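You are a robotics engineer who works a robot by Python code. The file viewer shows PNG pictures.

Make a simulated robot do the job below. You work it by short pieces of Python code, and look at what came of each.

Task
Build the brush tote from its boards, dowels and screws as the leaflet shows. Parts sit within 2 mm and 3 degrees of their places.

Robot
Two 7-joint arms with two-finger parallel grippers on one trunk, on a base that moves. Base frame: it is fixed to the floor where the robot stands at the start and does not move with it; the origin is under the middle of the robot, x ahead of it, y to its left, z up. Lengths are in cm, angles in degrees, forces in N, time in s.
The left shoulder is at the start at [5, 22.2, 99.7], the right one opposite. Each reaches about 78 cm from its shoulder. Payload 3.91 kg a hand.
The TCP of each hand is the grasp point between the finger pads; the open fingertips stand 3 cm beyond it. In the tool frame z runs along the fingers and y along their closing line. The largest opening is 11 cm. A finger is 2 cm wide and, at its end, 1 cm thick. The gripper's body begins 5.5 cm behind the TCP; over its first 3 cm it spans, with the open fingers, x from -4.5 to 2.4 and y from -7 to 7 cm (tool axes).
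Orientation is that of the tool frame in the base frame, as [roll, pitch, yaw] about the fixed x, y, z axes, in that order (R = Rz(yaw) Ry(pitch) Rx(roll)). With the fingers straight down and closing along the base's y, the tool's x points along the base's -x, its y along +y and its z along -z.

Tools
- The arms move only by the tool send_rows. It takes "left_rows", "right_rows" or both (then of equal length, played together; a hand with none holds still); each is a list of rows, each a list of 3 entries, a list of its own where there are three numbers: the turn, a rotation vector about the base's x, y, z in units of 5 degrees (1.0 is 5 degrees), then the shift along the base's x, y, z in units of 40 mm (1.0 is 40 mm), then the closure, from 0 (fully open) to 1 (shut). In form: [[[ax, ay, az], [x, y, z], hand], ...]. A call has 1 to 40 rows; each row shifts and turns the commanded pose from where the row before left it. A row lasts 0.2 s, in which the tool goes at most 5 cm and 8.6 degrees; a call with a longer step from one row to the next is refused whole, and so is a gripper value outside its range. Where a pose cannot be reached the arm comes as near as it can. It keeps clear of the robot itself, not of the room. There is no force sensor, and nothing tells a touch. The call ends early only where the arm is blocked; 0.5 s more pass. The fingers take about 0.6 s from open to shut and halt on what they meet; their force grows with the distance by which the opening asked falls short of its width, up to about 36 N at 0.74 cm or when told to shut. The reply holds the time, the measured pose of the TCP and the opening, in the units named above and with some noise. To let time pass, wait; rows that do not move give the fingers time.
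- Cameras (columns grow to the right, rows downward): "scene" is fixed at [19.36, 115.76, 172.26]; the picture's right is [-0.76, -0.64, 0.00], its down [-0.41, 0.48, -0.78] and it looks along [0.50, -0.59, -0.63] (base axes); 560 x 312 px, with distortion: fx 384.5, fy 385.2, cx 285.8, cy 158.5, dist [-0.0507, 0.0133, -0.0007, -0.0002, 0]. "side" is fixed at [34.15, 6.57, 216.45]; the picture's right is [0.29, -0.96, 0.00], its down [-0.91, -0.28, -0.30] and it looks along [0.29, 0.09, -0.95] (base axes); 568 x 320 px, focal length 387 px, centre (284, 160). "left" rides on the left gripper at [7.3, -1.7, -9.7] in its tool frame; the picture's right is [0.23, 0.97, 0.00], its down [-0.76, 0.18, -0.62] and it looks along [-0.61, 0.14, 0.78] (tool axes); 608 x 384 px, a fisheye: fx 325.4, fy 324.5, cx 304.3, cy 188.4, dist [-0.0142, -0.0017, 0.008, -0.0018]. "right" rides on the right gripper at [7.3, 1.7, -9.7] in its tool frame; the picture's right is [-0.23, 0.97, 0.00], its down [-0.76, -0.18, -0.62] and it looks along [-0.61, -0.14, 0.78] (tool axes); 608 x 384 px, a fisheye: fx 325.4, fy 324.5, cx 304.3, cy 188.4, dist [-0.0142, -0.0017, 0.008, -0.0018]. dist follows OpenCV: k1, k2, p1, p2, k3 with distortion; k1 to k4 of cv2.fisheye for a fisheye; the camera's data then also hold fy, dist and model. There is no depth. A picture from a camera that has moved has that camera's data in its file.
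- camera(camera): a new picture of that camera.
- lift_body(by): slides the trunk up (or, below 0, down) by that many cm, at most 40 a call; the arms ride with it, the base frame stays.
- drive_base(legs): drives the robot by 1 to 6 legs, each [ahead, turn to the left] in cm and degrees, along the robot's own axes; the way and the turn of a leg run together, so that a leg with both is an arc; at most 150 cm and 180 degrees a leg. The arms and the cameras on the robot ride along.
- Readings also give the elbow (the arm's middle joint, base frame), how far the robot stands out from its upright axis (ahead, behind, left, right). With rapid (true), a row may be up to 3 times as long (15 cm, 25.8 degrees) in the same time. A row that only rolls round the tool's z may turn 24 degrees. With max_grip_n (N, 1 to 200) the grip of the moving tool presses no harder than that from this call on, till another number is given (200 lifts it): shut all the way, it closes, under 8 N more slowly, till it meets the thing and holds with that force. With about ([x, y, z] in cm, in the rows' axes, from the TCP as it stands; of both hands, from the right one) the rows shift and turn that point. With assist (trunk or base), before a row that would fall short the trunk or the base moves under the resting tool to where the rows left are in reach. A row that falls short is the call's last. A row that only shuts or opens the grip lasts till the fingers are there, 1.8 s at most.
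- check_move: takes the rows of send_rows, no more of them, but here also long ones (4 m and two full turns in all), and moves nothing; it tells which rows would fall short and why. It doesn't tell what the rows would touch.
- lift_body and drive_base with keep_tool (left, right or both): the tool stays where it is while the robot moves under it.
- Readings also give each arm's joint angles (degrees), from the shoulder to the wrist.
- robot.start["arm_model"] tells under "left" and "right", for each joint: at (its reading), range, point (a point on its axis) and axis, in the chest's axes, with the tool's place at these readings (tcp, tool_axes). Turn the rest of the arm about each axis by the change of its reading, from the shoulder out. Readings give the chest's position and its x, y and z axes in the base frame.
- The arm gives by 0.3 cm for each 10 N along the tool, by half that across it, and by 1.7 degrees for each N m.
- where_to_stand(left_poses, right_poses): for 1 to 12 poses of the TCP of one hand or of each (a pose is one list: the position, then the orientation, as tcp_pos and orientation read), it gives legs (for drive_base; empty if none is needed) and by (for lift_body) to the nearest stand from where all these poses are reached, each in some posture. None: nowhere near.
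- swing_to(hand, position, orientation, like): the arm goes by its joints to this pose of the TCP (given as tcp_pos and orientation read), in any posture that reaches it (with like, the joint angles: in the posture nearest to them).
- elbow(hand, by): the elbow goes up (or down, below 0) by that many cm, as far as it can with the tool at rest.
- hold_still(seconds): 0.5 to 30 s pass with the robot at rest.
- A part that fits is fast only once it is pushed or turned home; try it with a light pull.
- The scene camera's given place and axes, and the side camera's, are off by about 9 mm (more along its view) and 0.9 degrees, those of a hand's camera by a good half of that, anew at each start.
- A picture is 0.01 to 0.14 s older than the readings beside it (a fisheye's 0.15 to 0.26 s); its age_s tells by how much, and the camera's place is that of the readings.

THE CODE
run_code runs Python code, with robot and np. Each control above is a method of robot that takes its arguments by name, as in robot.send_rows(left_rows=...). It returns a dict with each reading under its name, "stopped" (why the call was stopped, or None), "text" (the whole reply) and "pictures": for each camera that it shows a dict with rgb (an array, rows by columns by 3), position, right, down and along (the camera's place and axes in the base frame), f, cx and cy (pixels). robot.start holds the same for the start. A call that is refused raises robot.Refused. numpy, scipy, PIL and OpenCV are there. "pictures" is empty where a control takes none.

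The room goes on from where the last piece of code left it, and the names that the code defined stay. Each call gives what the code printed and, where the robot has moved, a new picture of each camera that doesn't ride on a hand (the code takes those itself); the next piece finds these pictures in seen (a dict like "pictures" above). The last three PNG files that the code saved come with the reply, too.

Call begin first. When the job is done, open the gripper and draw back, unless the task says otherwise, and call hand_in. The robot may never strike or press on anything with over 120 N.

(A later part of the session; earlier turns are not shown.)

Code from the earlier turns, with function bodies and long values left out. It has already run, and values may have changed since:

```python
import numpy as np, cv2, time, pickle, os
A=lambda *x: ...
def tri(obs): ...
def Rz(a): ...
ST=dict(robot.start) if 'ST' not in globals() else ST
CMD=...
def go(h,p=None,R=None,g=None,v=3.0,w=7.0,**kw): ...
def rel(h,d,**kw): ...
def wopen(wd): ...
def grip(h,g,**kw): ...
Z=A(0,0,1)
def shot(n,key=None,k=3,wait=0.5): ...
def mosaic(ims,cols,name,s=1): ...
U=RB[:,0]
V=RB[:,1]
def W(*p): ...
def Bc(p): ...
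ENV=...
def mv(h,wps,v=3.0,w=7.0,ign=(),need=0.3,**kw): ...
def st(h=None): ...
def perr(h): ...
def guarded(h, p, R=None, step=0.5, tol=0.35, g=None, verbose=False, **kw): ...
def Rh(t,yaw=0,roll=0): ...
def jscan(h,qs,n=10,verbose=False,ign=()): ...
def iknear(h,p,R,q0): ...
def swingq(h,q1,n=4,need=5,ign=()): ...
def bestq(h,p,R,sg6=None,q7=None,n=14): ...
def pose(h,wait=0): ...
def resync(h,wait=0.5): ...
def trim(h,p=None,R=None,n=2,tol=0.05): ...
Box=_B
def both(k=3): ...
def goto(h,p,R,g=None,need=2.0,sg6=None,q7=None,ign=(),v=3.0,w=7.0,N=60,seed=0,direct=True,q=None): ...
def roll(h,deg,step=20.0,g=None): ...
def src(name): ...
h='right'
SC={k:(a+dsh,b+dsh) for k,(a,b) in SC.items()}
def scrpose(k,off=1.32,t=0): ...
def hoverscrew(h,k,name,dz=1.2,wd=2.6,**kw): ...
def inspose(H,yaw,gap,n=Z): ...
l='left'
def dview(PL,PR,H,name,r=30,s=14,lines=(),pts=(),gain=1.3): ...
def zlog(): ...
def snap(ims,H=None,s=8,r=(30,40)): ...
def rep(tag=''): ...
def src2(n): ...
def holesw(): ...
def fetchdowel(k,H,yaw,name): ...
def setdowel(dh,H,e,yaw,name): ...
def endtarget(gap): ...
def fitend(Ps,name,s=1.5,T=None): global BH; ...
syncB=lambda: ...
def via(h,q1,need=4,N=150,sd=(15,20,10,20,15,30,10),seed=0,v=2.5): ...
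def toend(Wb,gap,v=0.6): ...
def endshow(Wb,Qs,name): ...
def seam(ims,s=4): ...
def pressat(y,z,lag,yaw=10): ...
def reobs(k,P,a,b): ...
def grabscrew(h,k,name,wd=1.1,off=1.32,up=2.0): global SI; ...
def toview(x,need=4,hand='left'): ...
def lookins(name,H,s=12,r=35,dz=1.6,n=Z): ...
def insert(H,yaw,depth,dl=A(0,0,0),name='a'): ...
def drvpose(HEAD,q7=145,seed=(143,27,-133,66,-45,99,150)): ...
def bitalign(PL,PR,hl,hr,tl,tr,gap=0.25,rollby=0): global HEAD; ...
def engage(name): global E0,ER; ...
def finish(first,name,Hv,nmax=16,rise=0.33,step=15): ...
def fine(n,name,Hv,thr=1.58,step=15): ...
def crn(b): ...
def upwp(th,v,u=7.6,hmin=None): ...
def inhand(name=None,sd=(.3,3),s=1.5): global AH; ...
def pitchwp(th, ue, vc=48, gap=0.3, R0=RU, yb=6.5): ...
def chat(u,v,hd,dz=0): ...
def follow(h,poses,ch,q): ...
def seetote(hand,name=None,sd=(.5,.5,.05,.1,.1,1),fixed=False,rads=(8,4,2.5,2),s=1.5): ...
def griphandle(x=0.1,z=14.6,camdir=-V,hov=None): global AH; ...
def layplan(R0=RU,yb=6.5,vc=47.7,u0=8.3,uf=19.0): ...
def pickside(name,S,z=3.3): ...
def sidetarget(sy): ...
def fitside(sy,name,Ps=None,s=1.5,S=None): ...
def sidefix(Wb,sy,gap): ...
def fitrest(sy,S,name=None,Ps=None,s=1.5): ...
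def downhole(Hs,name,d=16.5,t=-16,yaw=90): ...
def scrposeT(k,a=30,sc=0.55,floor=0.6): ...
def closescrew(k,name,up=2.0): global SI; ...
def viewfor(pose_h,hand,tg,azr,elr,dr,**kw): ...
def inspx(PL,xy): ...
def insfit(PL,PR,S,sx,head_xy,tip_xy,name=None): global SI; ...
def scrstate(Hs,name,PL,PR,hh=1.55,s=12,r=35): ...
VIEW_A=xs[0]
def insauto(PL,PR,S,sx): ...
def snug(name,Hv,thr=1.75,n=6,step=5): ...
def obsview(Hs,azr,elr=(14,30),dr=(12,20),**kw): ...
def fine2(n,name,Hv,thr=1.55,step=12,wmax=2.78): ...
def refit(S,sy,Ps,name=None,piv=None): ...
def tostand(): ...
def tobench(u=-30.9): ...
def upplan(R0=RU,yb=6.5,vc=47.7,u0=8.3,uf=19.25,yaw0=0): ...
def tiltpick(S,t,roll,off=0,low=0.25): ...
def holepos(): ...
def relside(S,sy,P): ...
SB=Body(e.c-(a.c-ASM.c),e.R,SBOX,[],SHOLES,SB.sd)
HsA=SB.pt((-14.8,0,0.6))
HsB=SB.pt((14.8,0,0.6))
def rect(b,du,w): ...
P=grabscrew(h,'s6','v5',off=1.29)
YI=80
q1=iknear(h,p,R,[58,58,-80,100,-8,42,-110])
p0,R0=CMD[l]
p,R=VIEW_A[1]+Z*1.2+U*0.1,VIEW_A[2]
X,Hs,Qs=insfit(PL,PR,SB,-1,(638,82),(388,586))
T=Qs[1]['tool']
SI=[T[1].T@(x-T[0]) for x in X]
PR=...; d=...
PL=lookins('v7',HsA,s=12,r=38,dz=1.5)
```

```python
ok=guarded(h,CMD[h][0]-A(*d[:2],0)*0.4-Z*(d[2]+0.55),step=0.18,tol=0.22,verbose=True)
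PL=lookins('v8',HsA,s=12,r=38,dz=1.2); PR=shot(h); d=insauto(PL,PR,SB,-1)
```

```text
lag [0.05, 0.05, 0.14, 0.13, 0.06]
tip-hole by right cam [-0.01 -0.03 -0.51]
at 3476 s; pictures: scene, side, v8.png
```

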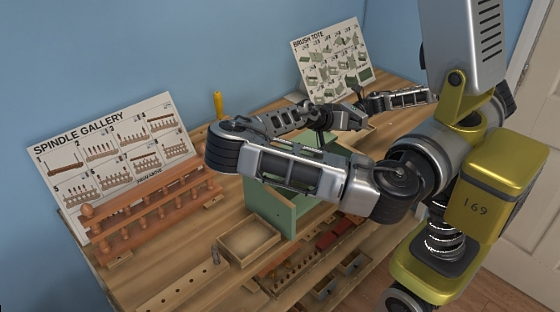

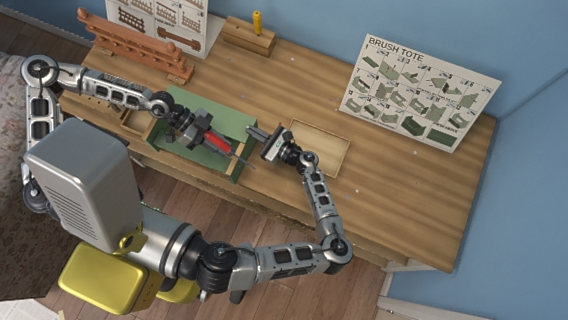

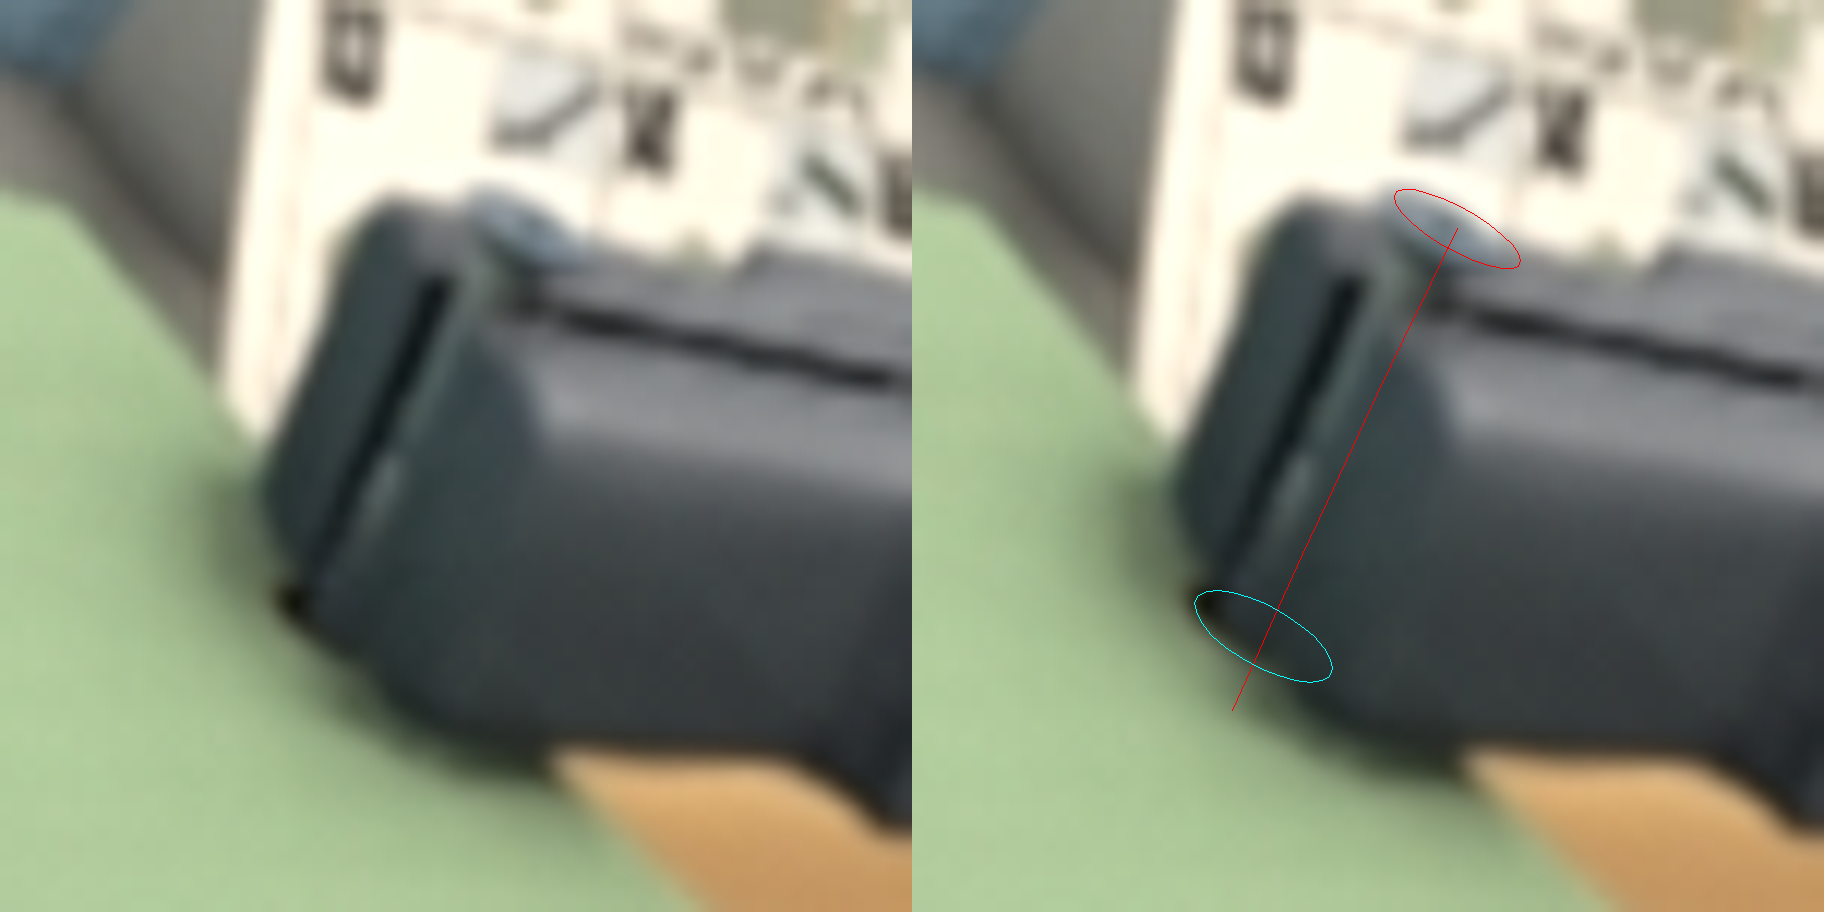

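```python
grip(h,wopen(1.1),max_grip_n=200); rel(h,Z*0.25,v=0.3); grip(h,wopen(2.2))
p,R=CMD[h]; go(h,p-R[:,2]*1.5+Z*1.0,R,v=0.7); p,R=CMD[h]; go(h,p-R[:,2]*2+Z*2.5,R,g=wopen(4),v=1)
PL=shot('left'); PR=shot(h); scrstate(HsA,'v9',PL,PR)
ENV['scrA']=Box(HsA+Z*0.8,np.eye(3),(0.8,0.8,1.6))
L_,Wb,Qs=fitrest(1,SB,None,[PL,PR])
```

```text
body 0 d [ 0.07  0.05  0.   -0.    0.    0.16] sd [0.07 0.06 0.   0.02 0.02 0.17] n [34, 132]
  body 1 d [ 0.02 -0.02 -0.    0.01 -0.    0.12] sd [0.05 0.05 0.   0.02 0.02 0.11] n [116, 164]
  pics [array([ 0.02, -0.07, -0.  , -0.03,  0.13, -0.02]), array([-0.05,  0.07, -0.03, -0.13,  0.13, -0.  ])] score 193
  hole at v=63 minus pilot: du -0.04 dv -0.10
  hole at v=33 minus pilot: du -0.07 dv -0.10
at 3481 s; pictures: scene, side, v9.png
```

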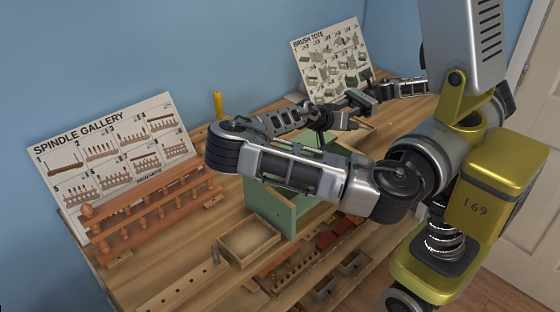

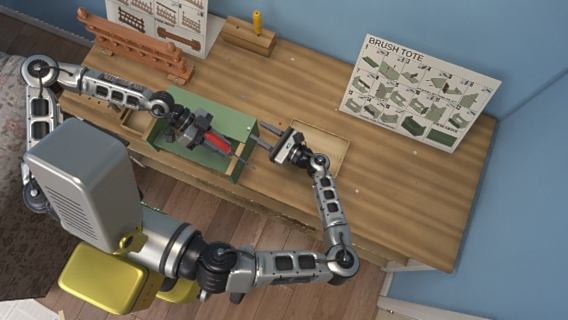

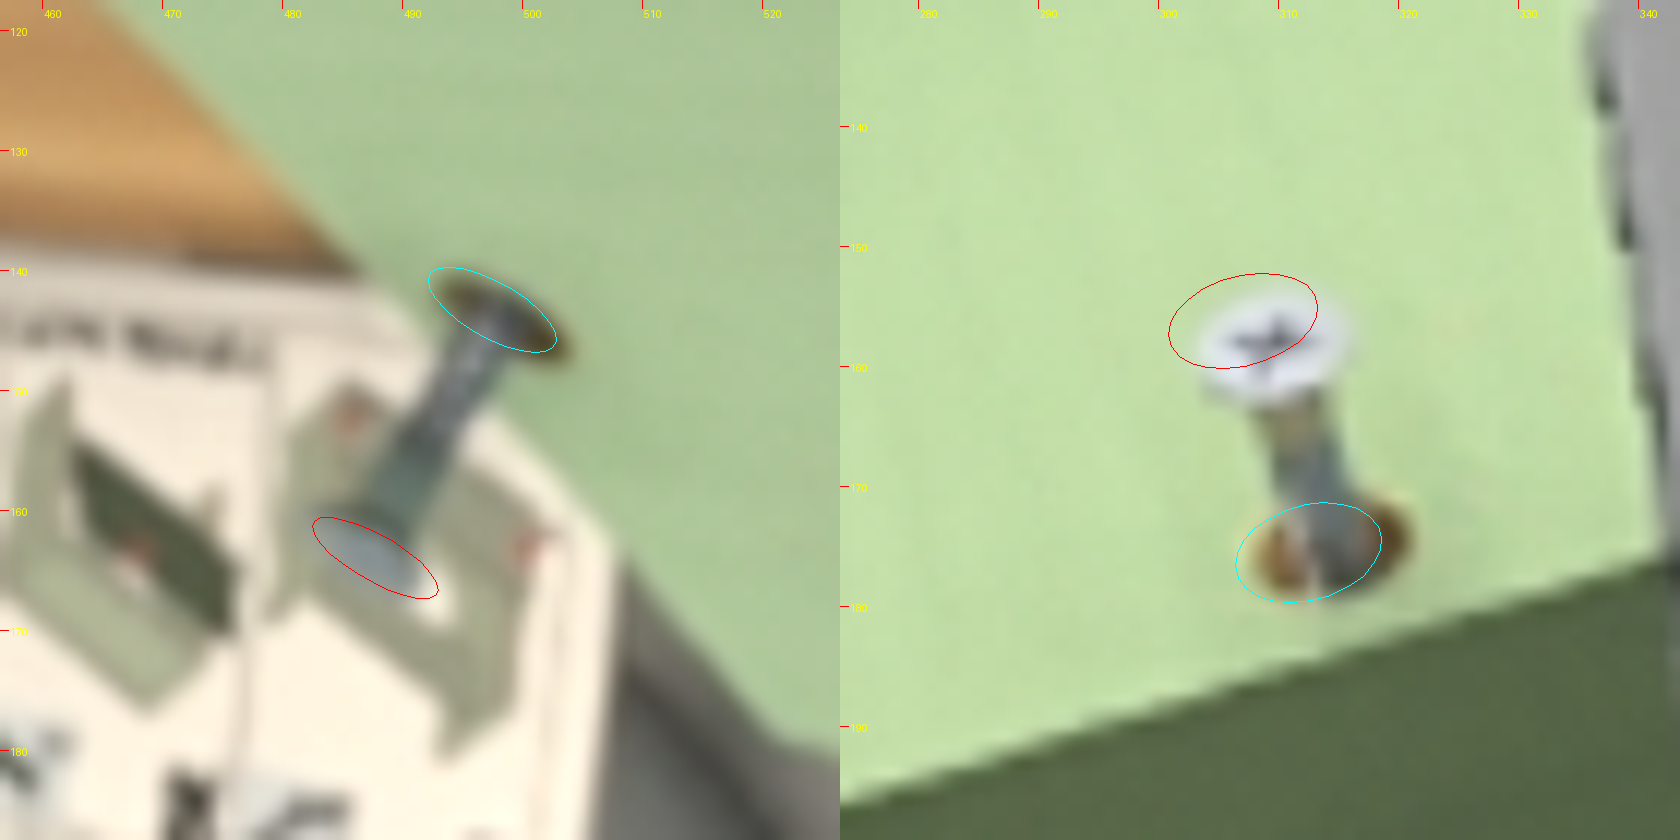

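```python
mv(h,[(W(13.1,24,16.2),Rh(85,80,180),wopen(8))],v=2); st(h)
HEAD=HsA+Z*1.52; TIP=A(-0.15,0,13.5)
Rd=Rh(0,180); qd=iknear(l,HEAD+Z*6-Rd@TIP,Rd,[115,-8,-106,62,-60,86,40]); print(qd.round(0))
if abs(qd[6])>140:
    Rd=Rh(0,0); qd=iknear(l,HEAD+Z*6-Rd@TIP,Rd,[115,-8,-106,62,-60,86,80]); print(qd.round(0))
p0,R0=CMD[l]; mv(l,[(p0+Z*7+V*5,R0@Rz(20),None)],v=2.5,need=2.5)
goto(l,HEAD+Z*5-Rd@TIP,Rd,need=4,sg6=1,v=2.5,q=iknear(l,HEAD+Z*5-Rd@TIP,Rd,qd)); st(l)
mv(l,[(HEAD+Z*0.8-Rd@TIP,Rd,None)],v=1.2,need=0.3); trim(l,HEAD+Z*0.8-Rd@TIP,Rd); st(l)
PL,PR=both(); dview(PL,PR,HEAD+Z*0.2,'w1',r=24,s=18)
```

```text
right B [13.04 23.84 15.96] w 7.99 q [  47.   64.  -72.   92.   -9.   52. -113.] el [-15.  -6.  28.] err [-0.06 -0.16 -0.24] [ 0.6 -0.  -0.1]
[ 122.  -10. -105.   54.  -53.   93.   60.]
left B [14.57 32.78 35.46] w 2.65 q [116. -10. -98.  54. -62.  96.  63.] el [ 0. 57. 50.] err [-0.05 -0.17  0.04] [ 0.   0.2 -0. ]
  near: held:drvS/scrA 1.0@0
left B [14.54 33.06 31.21] w 2.65 q [113.  -7. -99.  61. -64.  90.  66.] el [ 1. 59. 49.] err [-0.08  0.12 -0.01] [-0.5 -0.3  0.2]
at 3491 s; pictures: scene, side, w1.png
```

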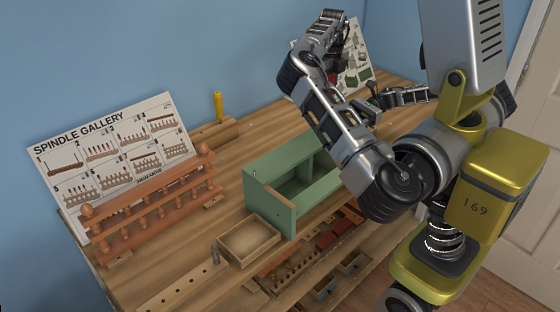

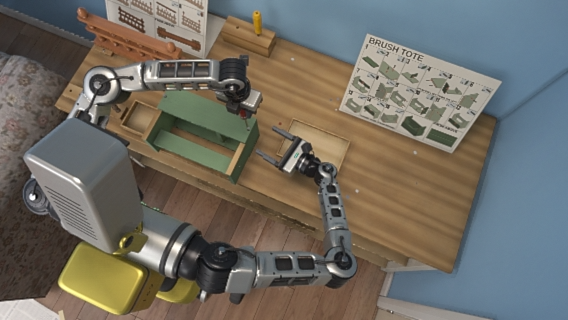

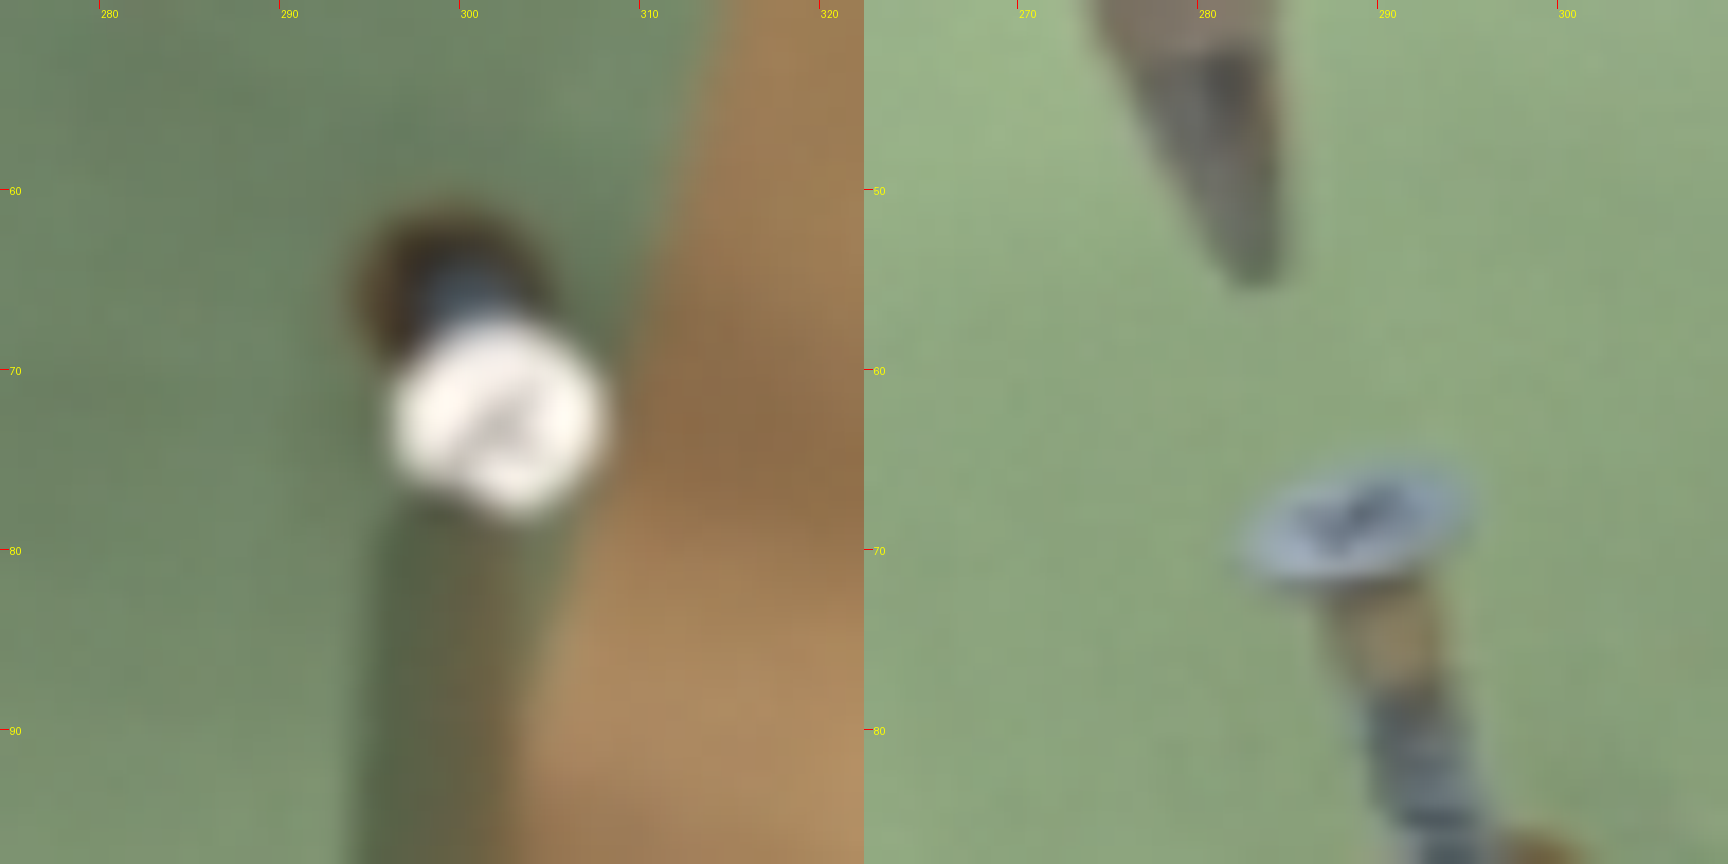

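```python
TIPL=A(299.4,77.5); hl,hr,tr=A(302.3,72.9),A(288.8,68.2),A(283.2,55.5)
Xt,e2=tri([(PL,TIPL),(PR,tr)]); TIP=PL['tool'][1].T@(Xt-PL['tool'][0]); print(TIP,e2)
bitalign(PL,PR,hl,hr,TIPL,tr,gap=0.25)
PL,PR=both(); dview(PL,PR,HEAD-Z*0.2,'w2',r=24,s=18); st(l)
```

```text
[-0.19  0.02 13.38] [0.36, 0.44]
head [14.54 32.75 16.95] [0.44, 0.56] tip [14.43 32.94 17.77] [0.36, 0.44] move [ 0.11 -0.18 -0.82]
left B [14.57 32.86 30.58] w 2.65 q [ 112.   -8. -100.   61.  -65.   90.   66.] el [ 1. 58. 49.] err [-0.16  0.09 -0.07] [-0.4 -0.3  0.2]
at 3492 s; pictures: scene, side, w2.png
```

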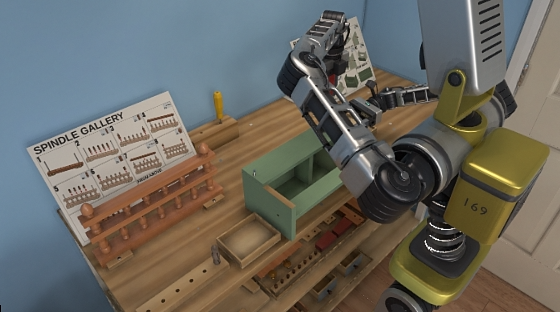

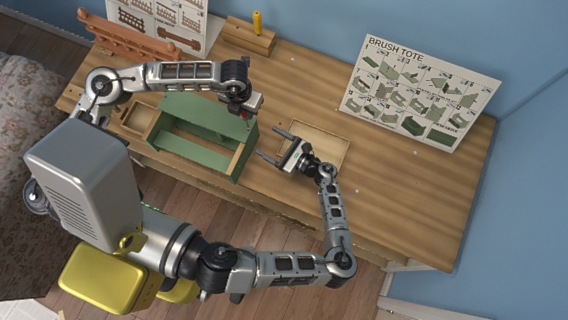

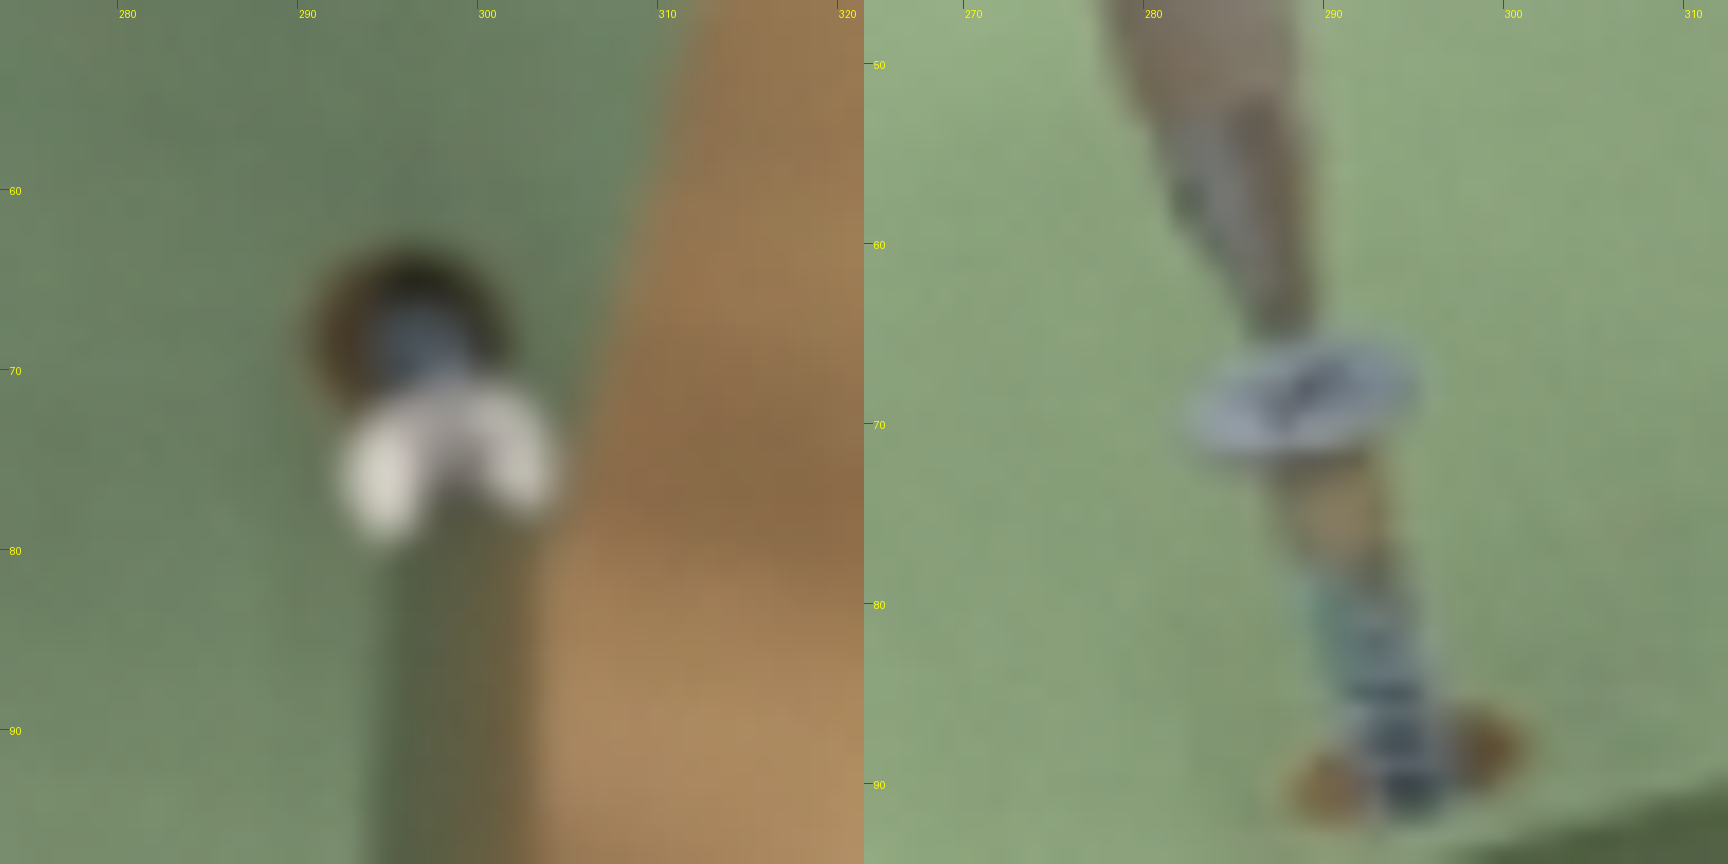

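```python
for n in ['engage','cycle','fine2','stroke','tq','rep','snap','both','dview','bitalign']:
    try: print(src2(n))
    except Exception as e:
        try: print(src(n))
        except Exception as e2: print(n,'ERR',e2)
```

```text
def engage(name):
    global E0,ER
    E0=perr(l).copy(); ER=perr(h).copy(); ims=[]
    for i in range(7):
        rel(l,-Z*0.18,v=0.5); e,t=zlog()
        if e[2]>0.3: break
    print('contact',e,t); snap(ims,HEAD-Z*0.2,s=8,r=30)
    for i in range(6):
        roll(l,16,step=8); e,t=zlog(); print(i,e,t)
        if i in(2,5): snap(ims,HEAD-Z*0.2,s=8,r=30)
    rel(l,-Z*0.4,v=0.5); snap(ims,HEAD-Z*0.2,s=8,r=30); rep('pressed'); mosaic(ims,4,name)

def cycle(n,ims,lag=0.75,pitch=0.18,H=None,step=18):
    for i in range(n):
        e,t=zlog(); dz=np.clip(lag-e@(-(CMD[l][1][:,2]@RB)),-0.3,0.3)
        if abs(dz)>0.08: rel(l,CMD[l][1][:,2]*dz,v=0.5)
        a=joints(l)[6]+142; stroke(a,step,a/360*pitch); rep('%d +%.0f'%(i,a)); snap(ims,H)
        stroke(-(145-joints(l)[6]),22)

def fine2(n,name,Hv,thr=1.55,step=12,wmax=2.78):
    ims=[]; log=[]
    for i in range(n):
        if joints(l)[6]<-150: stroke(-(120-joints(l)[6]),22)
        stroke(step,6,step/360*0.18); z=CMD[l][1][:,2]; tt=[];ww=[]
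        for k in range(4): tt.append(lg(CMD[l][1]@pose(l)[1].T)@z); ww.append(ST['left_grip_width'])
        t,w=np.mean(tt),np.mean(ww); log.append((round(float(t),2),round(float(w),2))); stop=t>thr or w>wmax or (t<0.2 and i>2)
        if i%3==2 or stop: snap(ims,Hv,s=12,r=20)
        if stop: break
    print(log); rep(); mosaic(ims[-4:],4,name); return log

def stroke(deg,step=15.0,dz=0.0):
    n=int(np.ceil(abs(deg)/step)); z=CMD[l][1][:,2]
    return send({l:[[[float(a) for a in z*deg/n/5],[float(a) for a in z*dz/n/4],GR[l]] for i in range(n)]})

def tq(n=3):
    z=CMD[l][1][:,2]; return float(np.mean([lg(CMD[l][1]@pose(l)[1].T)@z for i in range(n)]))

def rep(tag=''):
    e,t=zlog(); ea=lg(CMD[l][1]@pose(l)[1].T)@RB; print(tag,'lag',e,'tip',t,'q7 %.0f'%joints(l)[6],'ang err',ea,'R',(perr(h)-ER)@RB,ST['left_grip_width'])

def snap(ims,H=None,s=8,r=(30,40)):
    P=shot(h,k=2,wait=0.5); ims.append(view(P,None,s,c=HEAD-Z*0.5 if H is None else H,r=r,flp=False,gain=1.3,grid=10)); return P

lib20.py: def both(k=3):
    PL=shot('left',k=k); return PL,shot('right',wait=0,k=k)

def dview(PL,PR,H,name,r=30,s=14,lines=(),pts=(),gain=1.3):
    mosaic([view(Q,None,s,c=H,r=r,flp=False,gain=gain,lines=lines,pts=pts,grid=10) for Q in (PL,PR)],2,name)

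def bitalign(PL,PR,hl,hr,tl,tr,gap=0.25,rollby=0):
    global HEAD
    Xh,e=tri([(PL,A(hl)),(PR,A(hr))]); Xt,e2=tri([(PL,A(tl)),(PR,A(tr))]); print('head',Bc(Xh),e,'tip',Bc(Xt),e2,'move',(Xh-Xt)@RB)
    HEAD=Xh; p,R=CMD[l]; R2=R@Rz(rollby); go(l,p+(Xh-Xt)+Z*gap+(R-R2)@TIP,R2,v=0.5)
at 3492 s; pictures: none, as the robot has not moved
```

```python
print(src2('zlog') if 'zlog' in globals() else '')
print(Bc(pose(l)[0]),Bc(CMD[l][0]),TIP,TIPL,Bc(HEAD),Bc(HsA),Bc(HsB))
PL,PR=both()
dview(PL,PR,HEAD-Z*0.3,'w3',r=35,s=12)
```

```text
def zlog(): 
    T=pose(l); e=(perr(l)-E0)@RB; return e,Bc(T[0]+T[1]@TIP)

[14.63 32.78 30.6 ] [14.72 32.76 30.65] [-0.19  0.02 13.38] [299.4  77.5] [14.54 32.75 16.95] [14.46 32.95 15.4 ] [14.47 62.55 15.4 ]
at 3493 s; pictures: scene, side, w3.png
```

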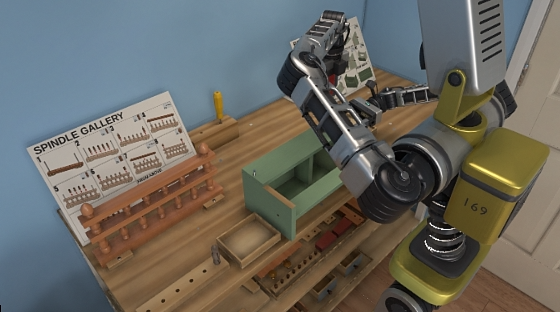

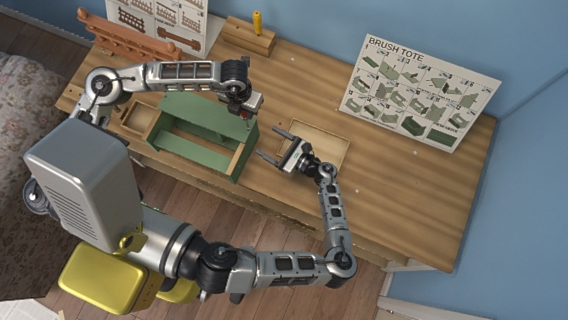

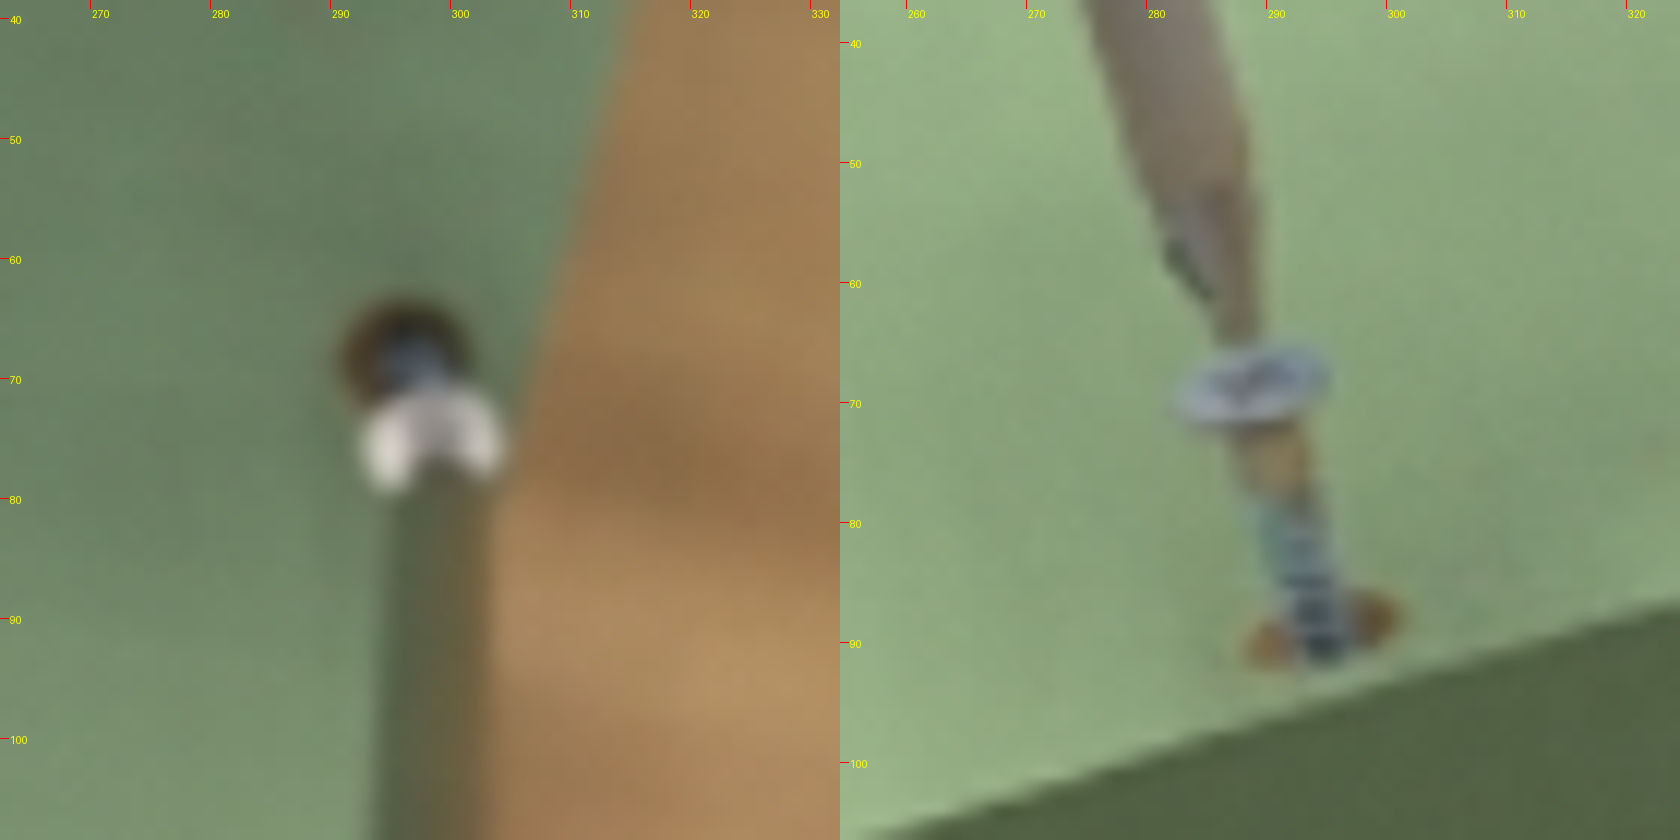

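```python
E0=perr(l).copy(); ER=perr(h).copy(); ims=[]
rel(l,V*0.04,v=0.5)
for i in range(6):
    rel(l,-Z*0.12,v=0.5); e,t=zlog(); print(e,t)
    if e[2]>0.12: break
PL,PR=both()
dview(PL,PR,HEAD-Z*0.3,'w4',r=30,s=14)
```

```text
[-0.01 -0.11  0.08] [14.49 32.64 17.11]
[-0.01 -0.11  0.19] [14.5  32.64 17.1 ]
at 3495 s; pictures: scene, side, w4.png
```

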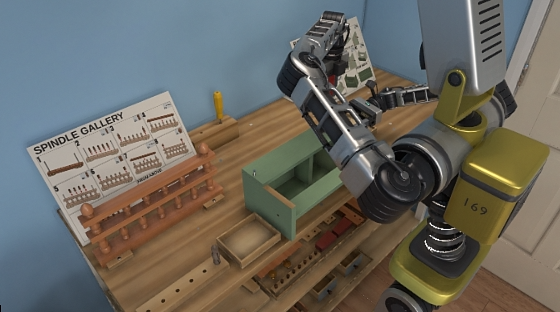

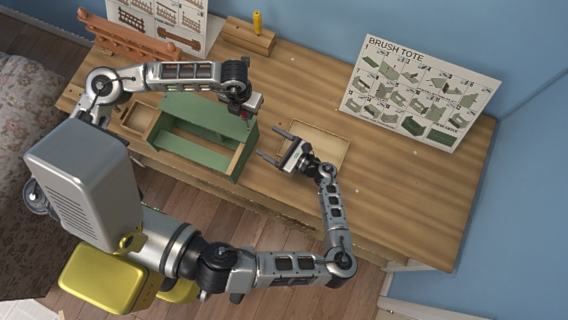

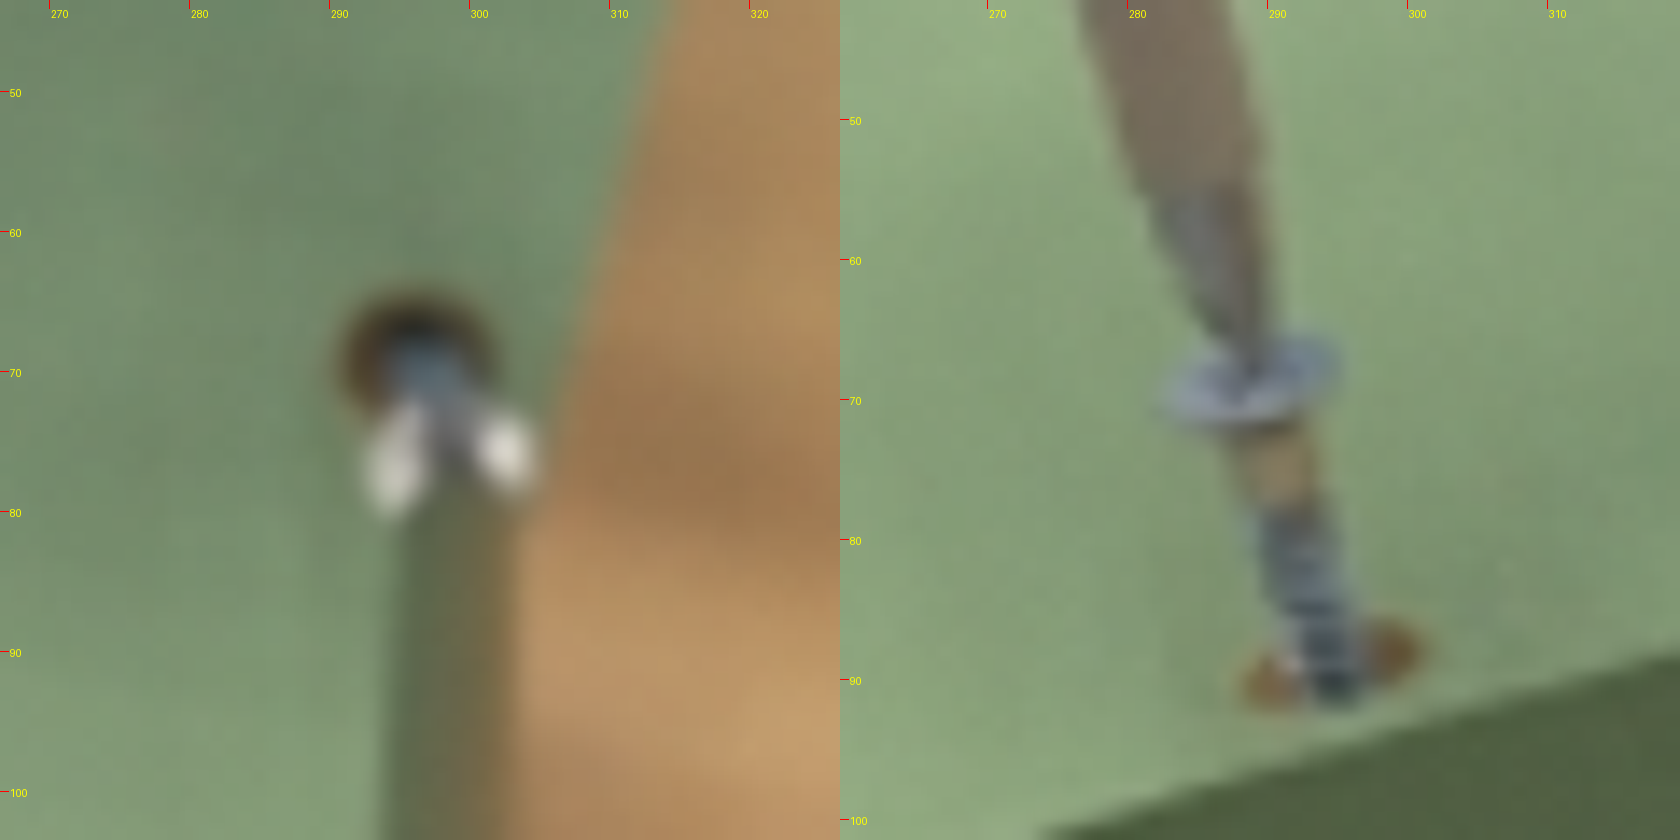

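```python
print(zlog())
ims=[]
for i in range(4):
    rel(l,-Z*0.12,v=0.5); robot.hold_still(seconds=0.5); st(); e,t=zlog(); print(e,t)
    if e[2]>0.25: break
PL,PR=both()
dview(PL,PR,HEAD-Z*0.3,'w5',r=30,s=14)
```

```text
(array([-0.01, -0.11,  0.16]), array([14.49, 32.64, 17.07]))
left B [14.59 32.83 30.47] w 2.65 q [ 112.   -7. -100.   61.  -65.   89.   66.] el [ 1. 59. 49.] err [-0.13  0.02  0.18] [-0.4 -0.2  0.2]
right B [13.03 23.88 15.99] w 7.99 q [  47.   64.  -72.   92.   -9.   52. -113.] el [-15.  -6.  28.] err [-0.07 -0.12 -0.21] [ 0.5 -0.   0. ]
[ 0.01 -0.08  0.24] [14.53 32.7  16.98]
left B [14.57 32.84 30.44] w 2.65 q [ 112.   -7. -100.   61.  -65.   89.   66.] el [ 1. 59. 49.] err [-0.15  0.03  0.27] [-0.4 -0.3  0.2]
right B [13.02 23.88 16.01] w 7.99 q [  47.   64.  -72.   92.   -9.   52. -113.] el [-15.  -6.  28.] err [-0.08 -0.12 -0.19] [ 0.5 -0.   0. ]
[-0.01 -0.07  0.33] [14.52 32.71 16.95]
at 3497 s; pictures: scene, side, w5.png
```

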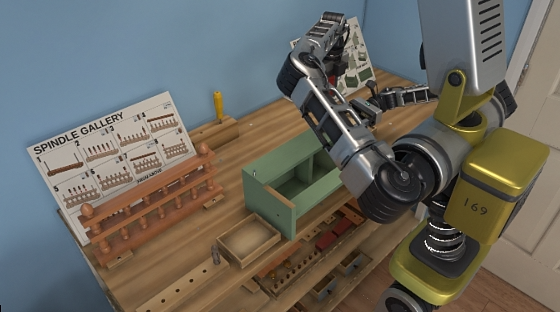

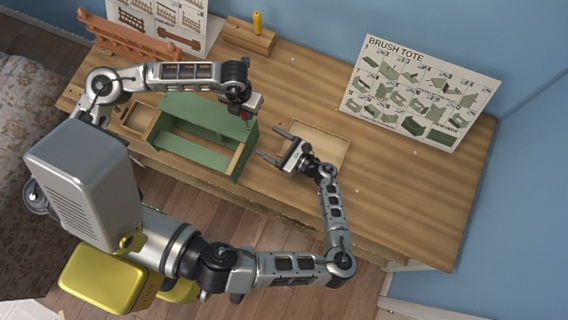

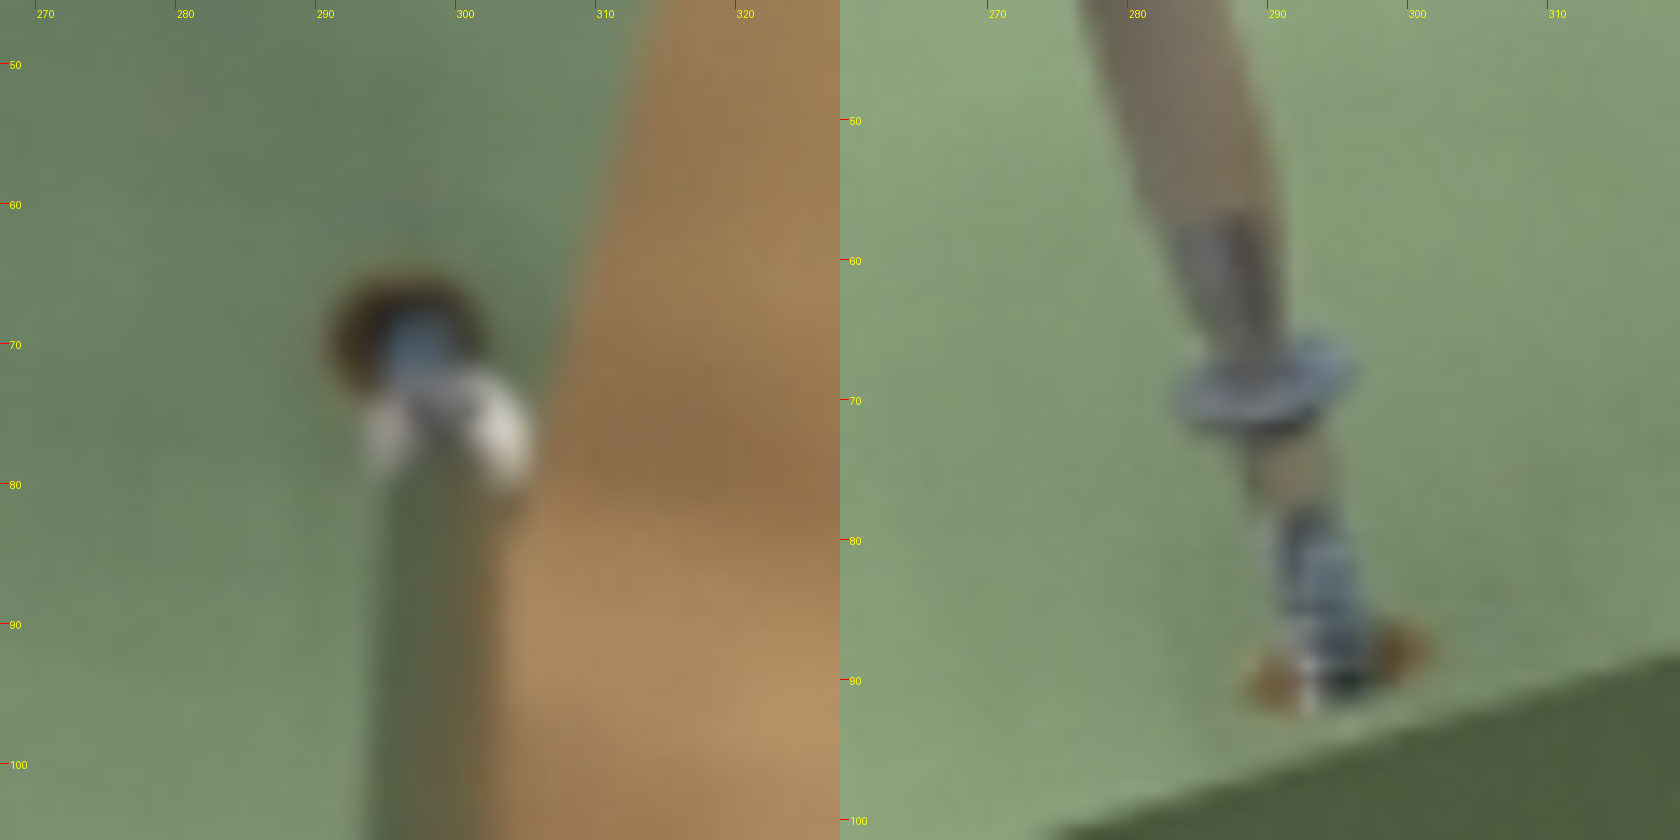

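```python
ims=[]
rel(l,V*0.16-U*0.05,v=0.5); snap(ims,HEAD-Z*0.5,s=8,r=30); rep('shifted')
for i in range(6):
    roll(l,16,step=8); e,t=zlog(); print(i,e,t)
    if i in(2,5): snap(ims,HEAD-Z*0.5,s=8,r=30)
rel(l,-Z*0.3,v=0.5); snap(ims,HEAD-Z*0.5,s=8,r=30); rep('pressed'); mosaic(ims,4,'w6')
print(src2('roll') if 'roll' in globals() else '')
```

```text
shifted lag [ 0.06 -0.03  0.27] tip [14.47 32.83 16.94] q7 67 ang err [ 0.62  0.17 -0.1 ] R [-0.02 -0.    0.01] 2.65
0 [ 0.04 -0.04  0.27] [14.46 32.9  16.97]
1 [-0.04 -0.15  0.21] [14.4  32.9  16.91]
2 [ 0.01 -0.1   0.21] [14.46 32.88 16.91]
3 [ 0.08 -0.27  0.12] [14.48 32.95 16.83]
4 [ 0.12 -0.25  0.12] [14.52 32.96 16.76]
5 [ 0.1  -0.16  0.16] [14.58 32.98 16.81]
pressed lag [ 0.13 -0.12  0.42] tip [14.64 33.04 16.79] q7 -28 ang err [ 0.24 -0.19 -0.13] R [-0.03  0.01  0.01] 2.65
lib31.py: def roll(h,deg,step=20.0,g=None):
    n=int(np.ceil(abs(deg)/step)); z=CMD[h][1][:,2]
    return send({h:[[[float(a) for a in z*deg/n/5],[0,0,0],GR[h] if g is None else g] for i in range(n)]})
at 3505 s; pictures: scene, side, w6.png
```

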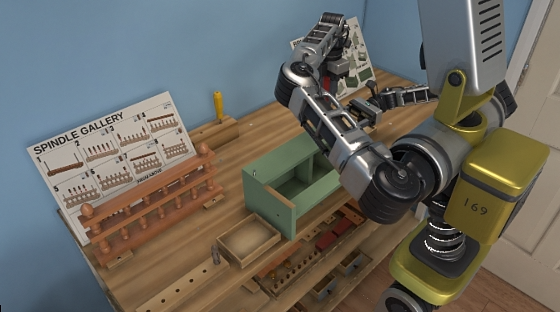

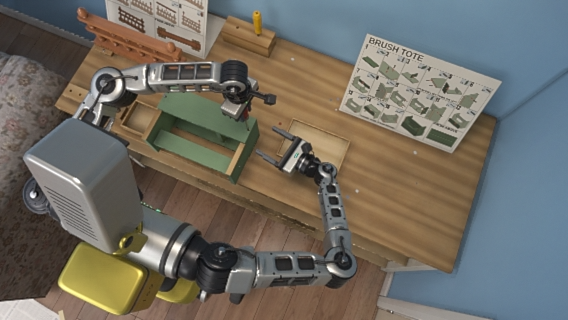

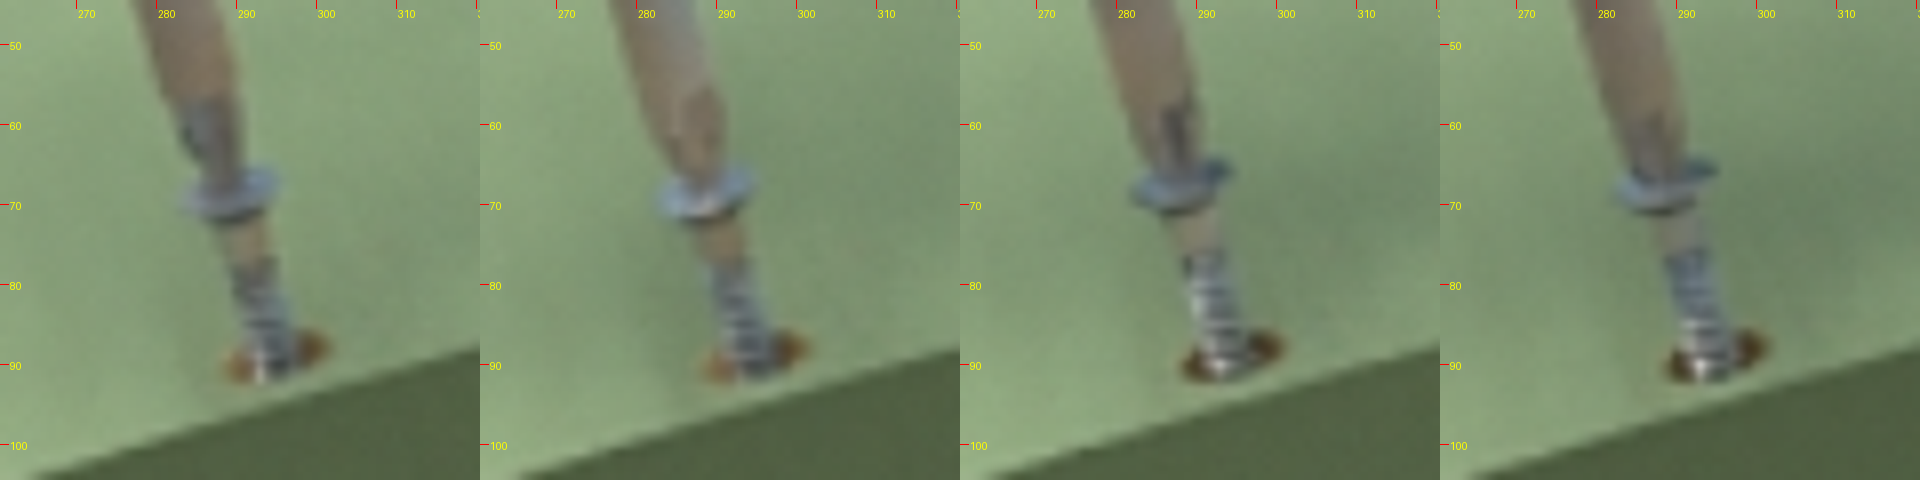

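```python
PL,PR=both()
dview(PL,PR,HsA+Z*0.8,'w7',r=35,s=12,lines=[(HsA,HsA+Z*2.5)] if False else ())
print(Bc(pose(l)[0]),Bc(CMD[l][0]))
print(src2('scrstate'))
```

```text
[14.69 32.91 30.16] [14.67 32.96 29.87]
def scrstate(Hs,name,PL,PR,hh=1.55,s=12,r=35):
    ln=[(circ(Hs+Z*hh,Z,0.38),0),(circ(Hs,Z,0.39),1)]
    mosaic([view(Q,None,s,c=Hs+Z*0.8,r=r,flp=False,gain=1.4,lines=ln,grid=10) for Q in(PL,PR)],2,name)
at 3505 s; pictures: scene, side, w7.png
```

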